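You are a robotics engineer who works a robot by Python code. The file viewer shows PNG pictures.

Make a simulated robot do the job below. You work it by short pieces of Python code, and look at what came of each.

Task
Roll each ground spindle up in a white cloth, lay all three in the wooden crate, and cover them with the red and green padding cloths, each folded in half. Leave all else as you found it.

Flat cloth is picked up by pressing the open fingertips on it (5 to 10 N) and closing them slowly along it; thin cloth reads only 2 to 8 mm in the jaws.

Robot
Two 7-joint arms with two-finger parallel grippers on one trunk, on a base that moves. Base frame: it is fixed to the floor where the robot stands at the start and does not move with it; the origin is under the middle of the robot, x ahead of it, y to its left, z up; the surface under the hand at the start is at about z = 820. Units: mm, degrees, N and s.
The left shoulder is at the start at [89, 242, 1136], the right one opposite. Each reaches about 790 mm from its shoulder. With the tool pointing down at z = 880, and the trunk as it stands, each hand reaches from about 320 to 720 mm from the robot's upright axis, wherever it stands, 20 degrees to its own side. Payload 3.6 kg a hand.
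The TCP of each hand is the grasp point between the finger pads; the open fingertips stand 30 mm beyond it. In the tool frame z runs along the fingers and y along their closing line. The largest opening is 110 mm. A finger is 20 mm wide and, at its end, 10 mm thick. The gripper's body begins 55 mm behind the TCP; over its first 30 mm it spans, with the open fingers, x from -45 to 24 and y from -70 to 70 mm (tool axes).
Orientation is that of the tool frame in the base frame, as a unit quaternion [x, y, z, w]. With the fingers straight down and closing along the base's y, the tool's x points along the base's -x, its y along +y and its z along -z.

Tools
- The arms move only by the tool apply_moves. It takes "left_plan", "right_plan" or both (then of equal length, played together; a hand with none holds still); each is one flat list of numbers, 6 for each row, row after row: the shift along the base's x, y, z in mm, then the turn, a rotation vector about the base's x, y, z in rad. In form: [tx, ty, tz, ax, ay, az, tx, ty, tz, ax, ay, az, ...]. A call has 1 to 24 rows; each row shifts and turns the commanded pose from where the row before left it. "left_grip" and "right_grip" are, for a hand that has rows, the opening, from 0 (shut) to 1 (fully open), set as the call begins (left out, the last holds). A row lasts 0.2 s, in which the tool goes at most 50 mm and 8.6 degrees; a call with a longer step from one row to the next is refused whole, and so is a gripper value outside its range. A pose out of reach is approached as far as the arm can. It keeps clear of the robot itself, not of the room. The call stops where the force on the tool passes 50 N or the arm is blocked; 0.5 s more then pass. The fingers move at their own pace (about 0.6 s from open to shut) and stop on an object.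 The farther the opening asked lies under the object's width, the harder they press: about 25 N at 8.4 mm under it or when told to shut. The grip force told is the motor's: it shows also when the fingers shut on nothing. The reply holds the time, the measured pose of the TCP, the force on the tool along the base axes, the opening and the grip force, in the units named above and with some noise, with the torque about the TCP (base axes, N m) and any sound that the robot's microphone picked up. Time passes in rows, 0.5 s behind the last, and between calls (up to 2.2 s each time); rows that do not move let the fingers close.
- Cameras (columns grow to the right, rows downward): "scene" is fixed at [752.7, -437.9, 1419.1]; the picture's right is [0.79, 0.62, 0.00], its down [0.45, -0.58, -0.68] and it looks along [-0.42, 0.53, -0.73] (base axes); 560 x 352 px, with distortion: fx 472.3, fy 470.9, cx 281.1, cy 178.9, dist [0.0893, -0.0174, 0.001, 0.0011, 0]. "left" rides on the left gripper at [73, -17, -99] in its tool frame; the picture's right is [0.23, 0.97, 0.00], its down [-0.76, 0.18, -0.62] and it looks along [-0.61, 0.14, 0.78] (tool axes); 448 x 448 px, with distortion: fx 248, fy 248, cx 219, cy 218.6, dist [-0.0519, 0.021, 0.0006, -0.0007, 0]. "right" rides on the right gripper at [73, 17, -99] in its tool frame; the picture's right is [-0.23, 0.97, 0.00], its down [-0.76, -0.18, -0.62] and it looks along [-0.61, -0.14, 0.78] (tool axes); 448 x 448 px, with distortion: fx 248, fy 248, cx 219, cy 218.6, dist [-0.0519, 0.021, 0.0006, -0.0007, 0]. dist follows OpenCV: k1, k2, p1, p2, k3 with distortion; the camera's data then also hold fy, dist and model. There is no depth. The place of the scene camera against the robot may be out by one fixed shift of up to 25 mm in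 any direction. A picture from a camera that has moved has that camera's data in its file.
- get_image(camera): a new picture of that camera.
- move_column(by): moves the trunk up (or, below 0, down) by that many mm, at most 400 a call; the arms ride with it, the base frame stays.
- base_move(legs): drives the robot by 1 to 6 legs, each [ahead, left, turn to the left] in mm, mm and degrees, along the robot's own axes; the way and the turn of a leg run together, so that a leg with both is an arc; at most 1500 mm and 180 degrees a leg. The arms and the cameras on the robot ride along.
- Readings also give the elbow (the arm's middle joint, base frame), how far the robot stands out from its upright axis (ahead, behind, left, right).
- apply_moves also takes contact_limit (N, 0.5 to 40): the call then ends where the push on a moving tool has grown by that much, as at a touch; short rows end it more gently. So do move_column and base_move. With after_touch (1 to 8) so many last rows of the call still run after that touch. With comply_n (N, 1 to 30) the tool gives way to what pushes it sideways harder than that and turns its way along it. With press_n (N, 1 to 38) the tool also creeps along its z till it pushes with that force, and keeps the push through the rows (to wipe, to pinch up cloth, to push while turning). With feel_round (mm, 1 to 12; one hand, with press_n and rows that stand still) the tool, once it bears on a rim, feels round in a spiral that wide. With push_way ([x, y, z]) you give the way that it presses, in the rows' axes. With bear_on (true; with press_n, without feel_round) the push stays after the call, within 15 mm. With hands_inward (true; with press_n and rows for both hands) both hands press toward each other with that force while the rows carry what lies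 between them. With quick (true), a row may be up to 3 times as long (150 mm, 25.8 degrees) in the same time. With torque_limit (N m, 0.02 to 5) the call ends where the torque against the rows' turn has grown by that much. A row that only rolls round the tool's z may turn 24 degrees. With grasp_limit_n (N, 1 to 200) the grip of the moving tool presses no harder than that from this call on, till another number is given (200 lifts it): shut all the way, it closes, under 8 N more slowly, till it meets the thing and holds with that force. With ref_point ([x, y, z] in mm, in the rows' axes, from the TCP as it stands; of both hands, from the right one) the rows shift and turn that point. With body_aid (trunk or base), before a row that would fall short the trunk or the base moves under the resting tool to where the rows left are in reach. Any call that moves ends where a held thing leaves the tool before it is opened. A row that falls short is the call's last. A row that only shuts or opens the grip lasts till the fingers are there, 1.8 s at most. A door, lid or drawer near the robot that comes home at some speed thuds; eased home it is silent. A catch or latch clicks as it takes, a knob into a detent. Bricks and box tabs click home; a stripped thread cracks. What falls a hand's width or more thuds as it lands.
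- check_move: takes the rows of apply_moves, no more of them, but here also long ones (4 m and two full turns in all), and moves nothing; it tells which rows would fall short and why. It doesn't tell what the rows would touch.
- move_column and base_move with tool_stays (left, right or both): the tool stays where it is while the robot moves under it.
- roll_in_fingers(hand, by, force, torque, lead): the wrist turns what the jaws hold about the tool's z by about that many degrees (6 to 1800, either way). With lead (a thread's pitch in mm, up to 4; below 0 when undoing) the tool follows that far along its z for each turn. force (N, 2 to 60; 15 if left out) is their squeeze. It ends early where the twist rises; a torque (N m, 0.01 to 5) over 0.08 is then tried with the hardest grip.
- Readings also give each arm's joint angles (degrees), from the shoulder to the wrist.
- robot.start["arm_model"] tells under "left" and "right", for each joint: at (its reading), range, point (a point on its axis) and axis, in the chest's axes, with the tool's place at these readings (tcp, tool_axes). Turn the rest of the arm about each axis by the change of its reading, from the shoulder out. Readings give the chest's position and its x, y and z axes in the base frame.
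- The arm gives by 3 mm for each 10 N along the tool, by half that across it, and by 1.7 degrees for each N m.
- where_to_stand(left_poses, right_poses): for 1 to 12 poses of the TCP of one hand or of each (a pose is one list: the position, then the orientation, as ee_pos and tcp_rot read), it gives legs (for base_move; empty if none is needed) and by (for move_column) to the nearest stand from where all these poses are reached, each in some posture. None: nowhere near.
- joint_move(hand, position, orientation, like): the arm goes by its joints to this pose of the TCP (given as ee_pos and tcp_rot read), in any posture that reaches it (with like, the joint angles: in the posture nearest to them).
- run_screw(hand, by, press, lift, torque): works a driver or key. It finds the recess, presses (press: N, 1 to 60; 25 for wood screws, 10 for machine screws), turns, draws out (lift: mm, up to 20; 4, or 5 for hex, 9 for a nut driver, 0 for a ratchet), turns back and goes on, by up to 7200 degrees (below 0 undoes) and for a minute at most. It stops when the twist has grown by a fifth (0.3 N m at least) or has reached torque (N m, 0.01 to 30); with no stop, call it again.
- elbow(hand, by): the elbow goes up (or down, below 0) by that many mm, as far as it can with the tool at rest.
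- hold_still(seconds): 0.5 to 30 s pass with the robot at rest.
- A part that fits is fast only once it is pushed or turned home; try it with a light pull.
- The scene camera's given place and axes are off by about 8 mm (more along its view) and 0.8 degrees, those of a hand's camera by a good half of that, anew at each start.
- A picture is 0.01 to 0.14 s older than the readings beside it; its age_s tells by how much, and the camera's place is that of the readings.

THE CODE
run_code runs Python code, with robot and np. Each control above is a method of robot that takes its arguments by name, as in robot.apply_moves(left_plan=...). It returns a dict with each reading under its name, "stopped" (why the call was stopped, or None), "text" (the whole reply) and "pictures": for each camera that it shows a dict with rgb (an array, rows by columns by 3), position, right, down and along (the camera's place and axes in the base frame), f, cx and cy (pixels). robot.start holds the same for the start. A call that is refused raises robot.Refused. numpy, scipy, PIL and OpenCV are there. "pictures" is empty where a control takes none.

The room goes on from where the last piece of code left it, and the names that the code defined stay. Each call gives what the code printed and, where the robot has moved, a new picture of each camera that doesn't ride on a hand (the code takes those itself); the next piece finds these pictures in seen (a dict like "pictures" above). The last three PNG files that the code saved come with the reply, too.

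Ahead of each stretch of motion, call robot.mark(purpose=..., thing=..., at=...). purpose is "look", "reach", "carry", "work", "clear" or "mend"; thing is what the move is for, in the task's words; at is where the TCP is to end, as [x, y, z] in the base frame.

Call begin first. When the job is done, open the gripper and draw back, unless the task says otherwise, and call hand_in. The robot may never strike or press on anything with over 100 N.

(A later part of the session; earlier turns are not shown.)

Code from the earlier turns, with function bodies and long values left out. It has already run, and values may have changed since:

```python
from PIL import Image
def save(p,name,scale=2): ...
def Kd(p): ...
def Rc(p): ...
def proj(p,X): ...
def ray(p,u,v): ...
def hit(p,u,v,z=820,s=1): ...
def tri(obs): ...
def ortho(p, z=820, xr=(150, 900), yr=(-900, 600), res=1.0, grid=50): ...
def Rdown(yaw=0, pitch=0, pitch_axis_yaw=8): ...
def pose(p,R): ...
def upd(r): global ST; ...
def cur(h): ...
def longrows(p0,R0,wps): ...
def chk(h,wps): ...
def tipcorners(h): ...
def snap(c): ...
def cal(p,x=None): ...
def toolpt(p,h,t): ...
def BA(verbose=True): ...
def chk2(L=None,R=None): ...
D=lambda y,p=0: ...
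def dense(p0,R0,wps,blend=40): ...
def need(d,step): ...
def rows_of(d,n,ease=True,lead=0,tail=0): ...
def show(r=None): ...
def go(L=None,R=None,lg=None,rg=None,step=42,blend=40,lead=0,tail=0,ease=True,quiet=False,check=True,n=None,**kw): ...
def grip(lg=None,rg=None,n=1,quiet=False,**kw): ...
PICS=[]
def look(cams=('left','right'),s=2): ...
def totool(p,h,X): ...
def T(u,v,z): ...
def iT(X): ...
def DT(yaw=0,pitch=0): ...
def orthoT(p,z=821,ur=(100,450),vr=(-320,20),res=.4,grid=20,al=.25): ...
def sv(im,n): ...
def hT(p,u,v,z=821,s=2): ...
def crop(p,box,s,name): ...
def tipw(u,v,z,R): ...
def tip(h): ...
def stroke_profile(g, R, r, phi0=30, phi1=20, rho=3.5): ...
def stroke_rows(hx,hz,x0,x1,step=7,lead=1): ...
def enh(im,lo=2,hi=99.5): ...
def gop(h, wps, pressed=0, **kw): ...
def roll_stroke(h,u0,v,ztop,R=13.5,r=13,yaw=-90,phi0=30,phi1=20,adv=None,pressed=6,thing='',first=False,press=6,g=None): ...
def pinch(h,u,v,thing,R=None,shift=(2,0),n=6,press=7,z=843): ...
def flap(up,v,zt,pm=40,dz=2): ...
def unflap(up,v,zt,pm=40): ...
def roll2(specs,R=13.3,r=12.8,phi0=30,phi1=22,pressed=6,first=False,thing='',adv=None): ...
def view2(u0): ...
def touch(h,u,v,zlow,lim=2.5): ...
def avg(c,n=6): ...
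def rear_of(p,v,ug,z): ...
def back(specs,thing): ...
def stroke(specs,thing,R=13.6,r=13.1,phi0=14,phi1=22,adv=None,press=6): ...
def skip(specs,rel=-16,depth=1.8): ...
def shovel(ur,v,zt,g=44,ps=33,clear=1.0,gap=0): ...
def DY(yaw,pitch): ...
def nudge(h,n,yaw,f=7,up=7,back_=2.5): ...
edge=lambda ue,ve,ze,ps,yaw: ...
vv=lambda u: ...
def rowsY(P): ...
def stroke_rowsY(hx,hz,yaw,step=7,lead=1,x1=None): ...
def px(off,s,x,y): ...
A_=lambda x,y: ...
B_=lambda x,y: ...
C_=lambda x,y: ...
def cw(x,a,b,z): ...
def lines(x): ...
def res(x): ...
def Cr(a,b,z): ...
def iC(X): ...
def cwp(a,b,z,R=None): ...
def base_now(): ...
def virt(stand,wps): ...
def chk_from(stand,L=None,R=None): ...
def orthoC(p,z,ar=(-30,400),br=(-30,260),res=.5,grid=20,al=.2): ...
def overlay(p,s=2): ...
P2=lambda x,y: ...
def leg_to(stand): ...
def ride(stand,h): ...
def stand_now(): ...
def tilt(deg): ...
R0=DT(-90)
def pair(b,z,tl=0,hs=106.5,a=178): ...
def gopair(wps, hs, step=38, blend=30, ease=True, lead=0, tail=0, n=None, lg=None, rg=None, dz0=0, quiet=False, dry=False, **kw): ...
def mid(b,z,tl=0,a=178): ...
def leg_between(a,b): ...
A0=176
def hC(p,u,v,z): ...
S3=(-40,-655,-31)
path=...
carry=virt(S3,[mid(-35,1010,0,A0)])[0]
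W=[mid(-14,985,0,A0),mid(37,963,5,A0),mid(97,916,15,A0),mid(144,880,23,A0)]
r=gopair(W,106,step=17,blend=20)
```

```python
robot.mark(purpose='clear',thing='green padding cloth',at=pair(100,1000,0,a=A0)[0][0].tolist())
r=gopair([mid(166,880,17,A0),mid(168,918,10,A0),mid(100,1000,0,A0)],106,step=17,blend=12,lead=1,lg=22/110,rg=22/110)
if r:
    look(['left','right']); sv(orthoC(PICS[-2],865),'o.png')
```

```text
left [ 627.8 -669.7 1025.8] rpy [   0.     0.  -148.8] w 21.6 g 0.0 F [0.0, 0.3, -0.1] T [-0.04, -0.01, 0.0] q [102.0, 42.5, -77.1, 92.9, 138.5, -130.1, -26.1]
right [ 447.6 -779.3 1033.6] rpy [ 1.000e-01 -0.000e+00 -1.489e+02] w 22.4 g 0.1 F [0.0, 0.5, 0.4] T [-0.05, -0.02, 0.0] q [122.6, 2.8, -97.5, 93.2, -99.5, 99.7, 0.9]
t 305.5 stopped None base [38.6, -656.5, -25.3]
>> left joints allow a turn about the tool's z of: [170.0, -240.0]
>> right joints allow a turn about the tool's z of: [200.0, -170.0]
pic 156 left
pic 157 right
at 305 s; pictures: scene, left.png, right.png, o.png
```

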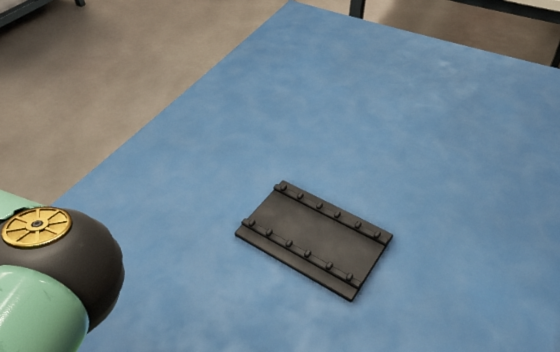

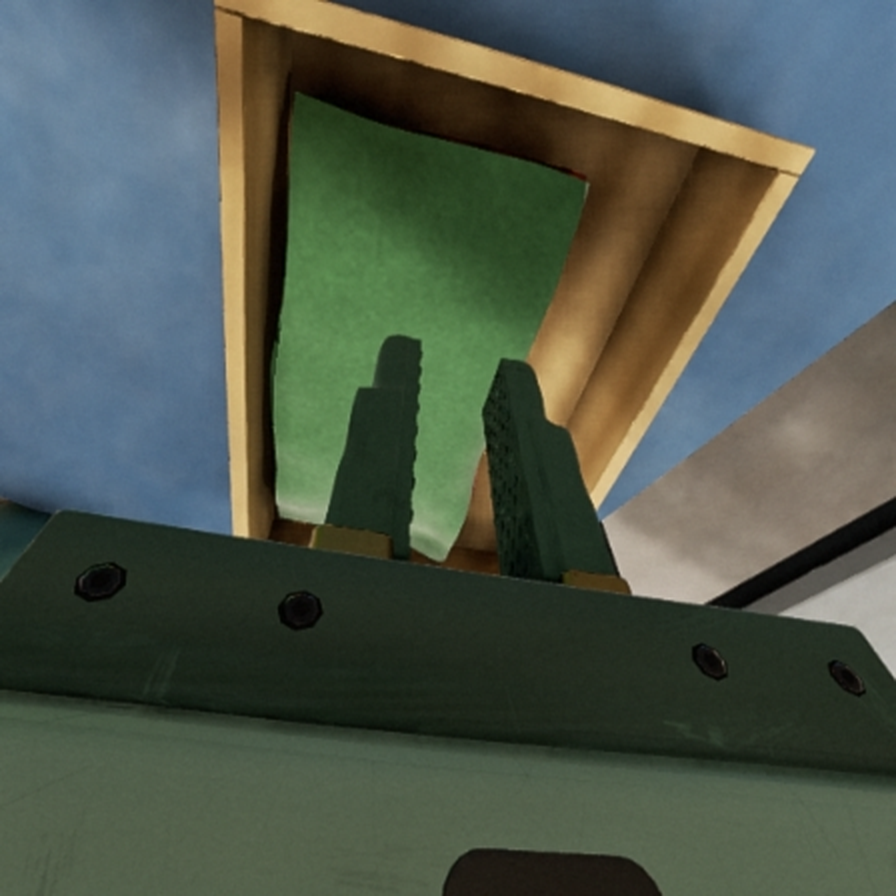

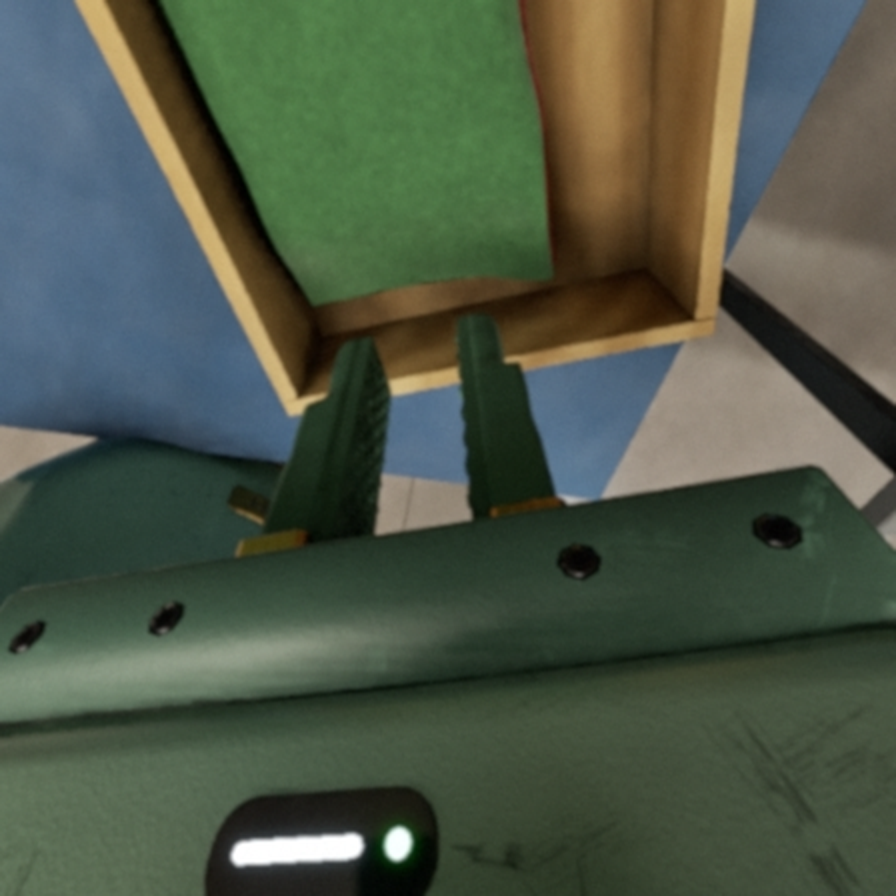

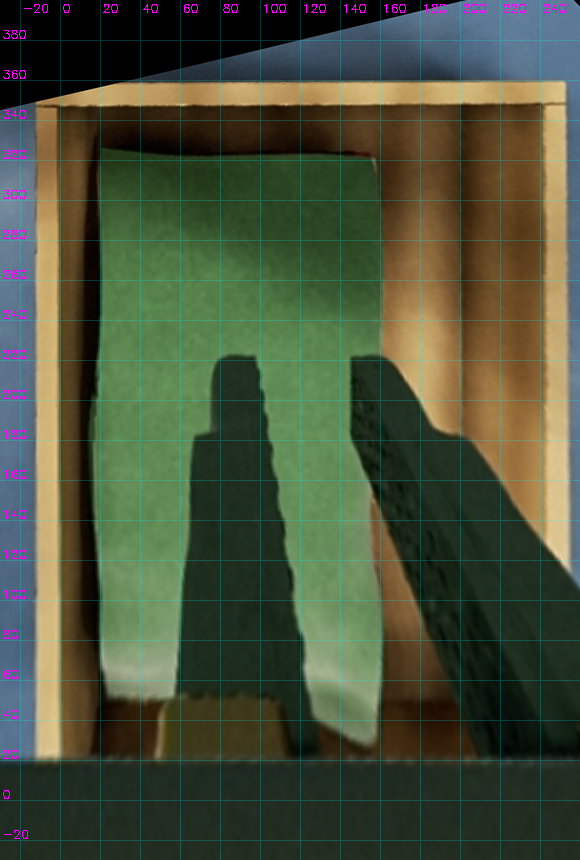

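```python
wl=tipw(450,-590,1040,DT(-140)); wr=tipw(200,-930,1050,DT(-140))
robot.mark(purpose='clear',thing='wooden crate',at=wl[0].tolist())
r=go(L=[wl],R=[wr],lg=1,rg=1)
look(['left','right','scene'])
a,b=robot.start['pictures']['scene'],PICS[-1]
print('rack front-right corner px now/start checked in picture')
sv(np.hstack([np.array(Image.fromarray(x['rgb']).crop((220,160,410,315)).resize((760,620),Image.BICUBIC)) for x in (a,b)]),'scene.png')
```

```text
left [ 520.9 -529.2 1070.3] rpy [ 1.000e-01  2.000e-01 -1.326e+02] w 110.0 g 0.0 F [0.0, 0.2, -0.1] T [-0.02, 0.0, 0.0] q [115.9, 72.0, -81.2, 125.9, 157.1, -133.9, -1.4]
right [ 314.2 -898.1 1079.7] rpy [ 1.000e-01  2.000e-01 -1.327e+02] w 110.0 g 0.1 F [0.1, 0.1, 0.3] T [0.0, 0.01, -0.01] q [131.2, 34.6, -93.7, 126.7, -94.8, 104.3, -14.7]
t 307.1 stopped None base [38.6, -656.5, -25.3]
>> left joints allow a turn about the tool's z of: [180.0, -200.0]
>> right joints allow a turn about the tool's z of: [190.0, -150.0]
pic 158 left
pic 159 right
pic 160 scene
rack front-right corner px now/start checked in picture
at 307 s; pictures: scene, left.png, right.png, scene.png
```

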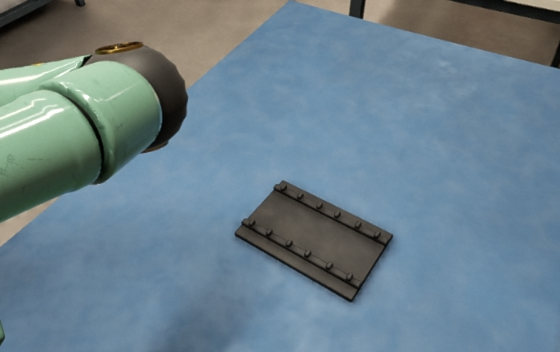

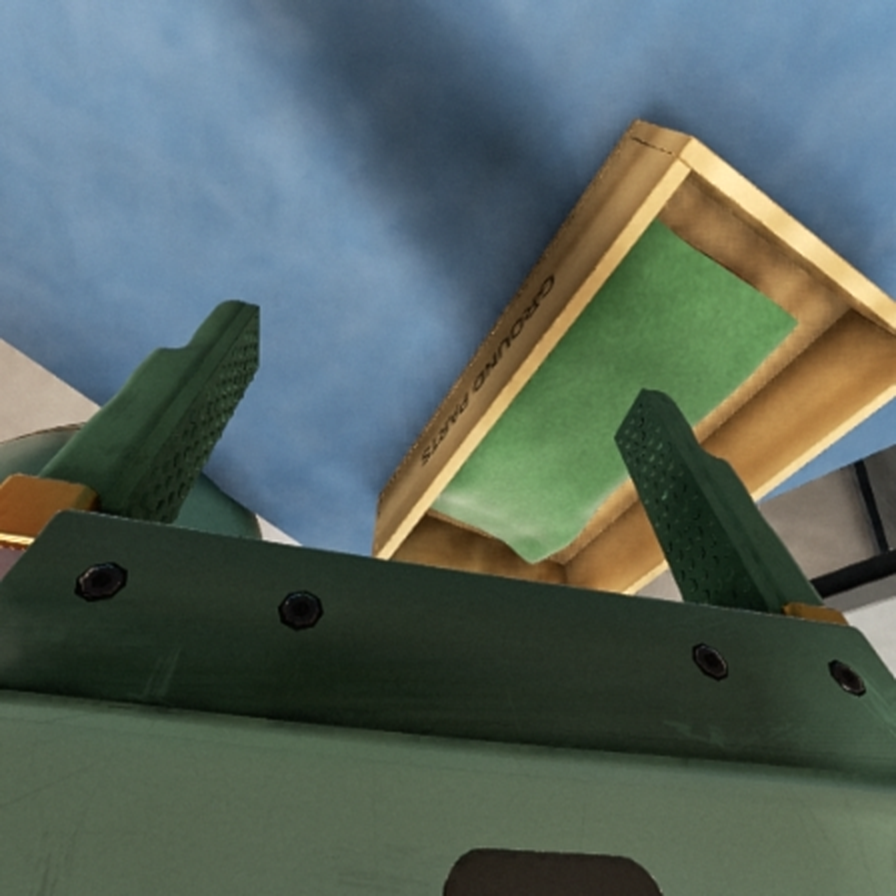

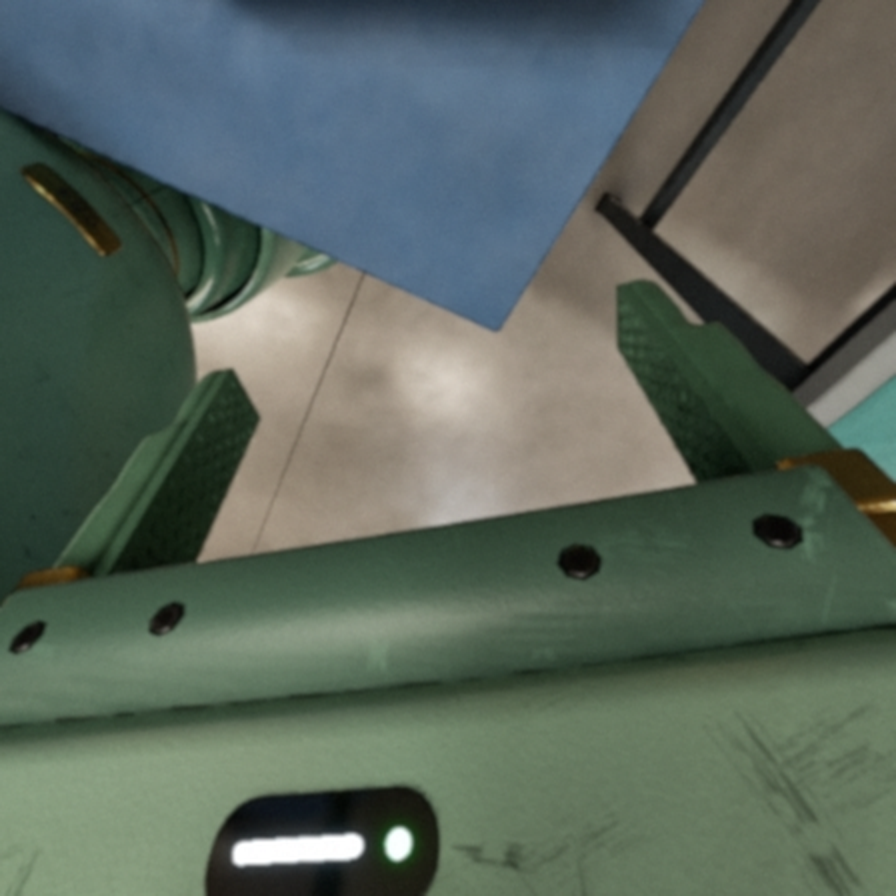

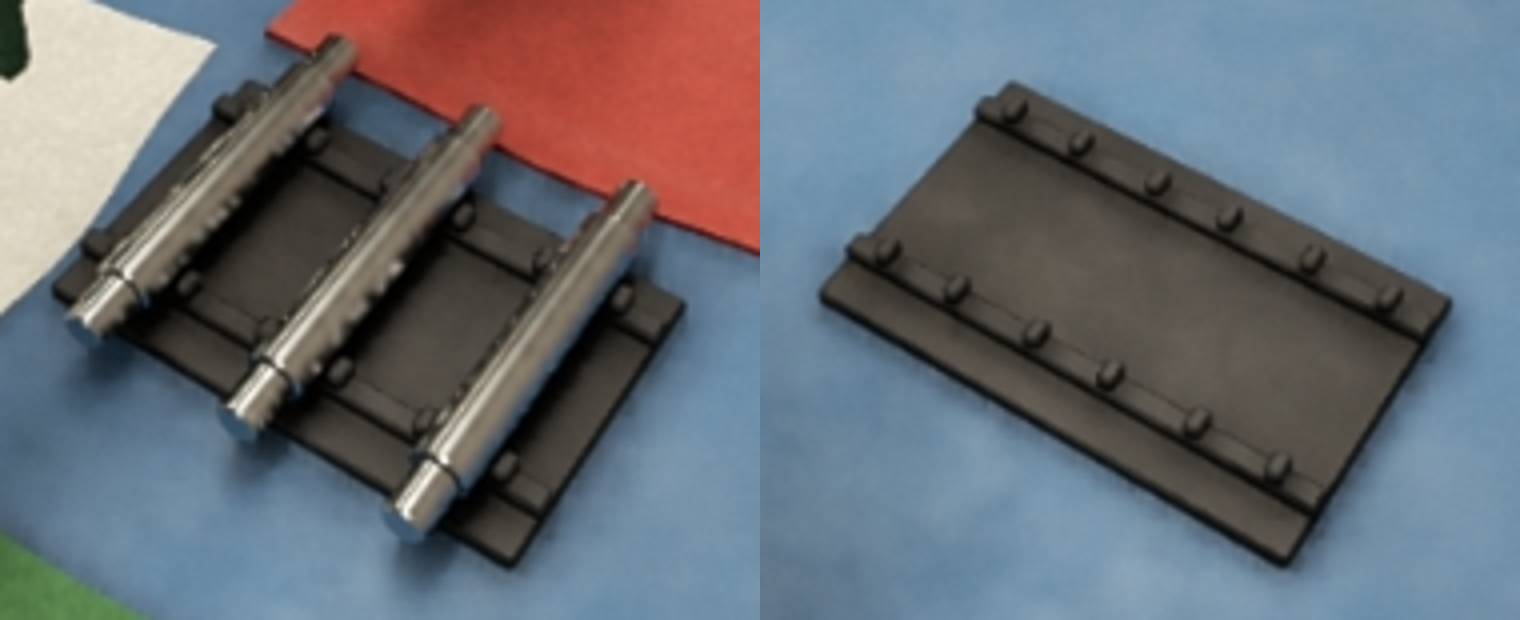

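Request:
hand_in()

```text
Handed in.
```

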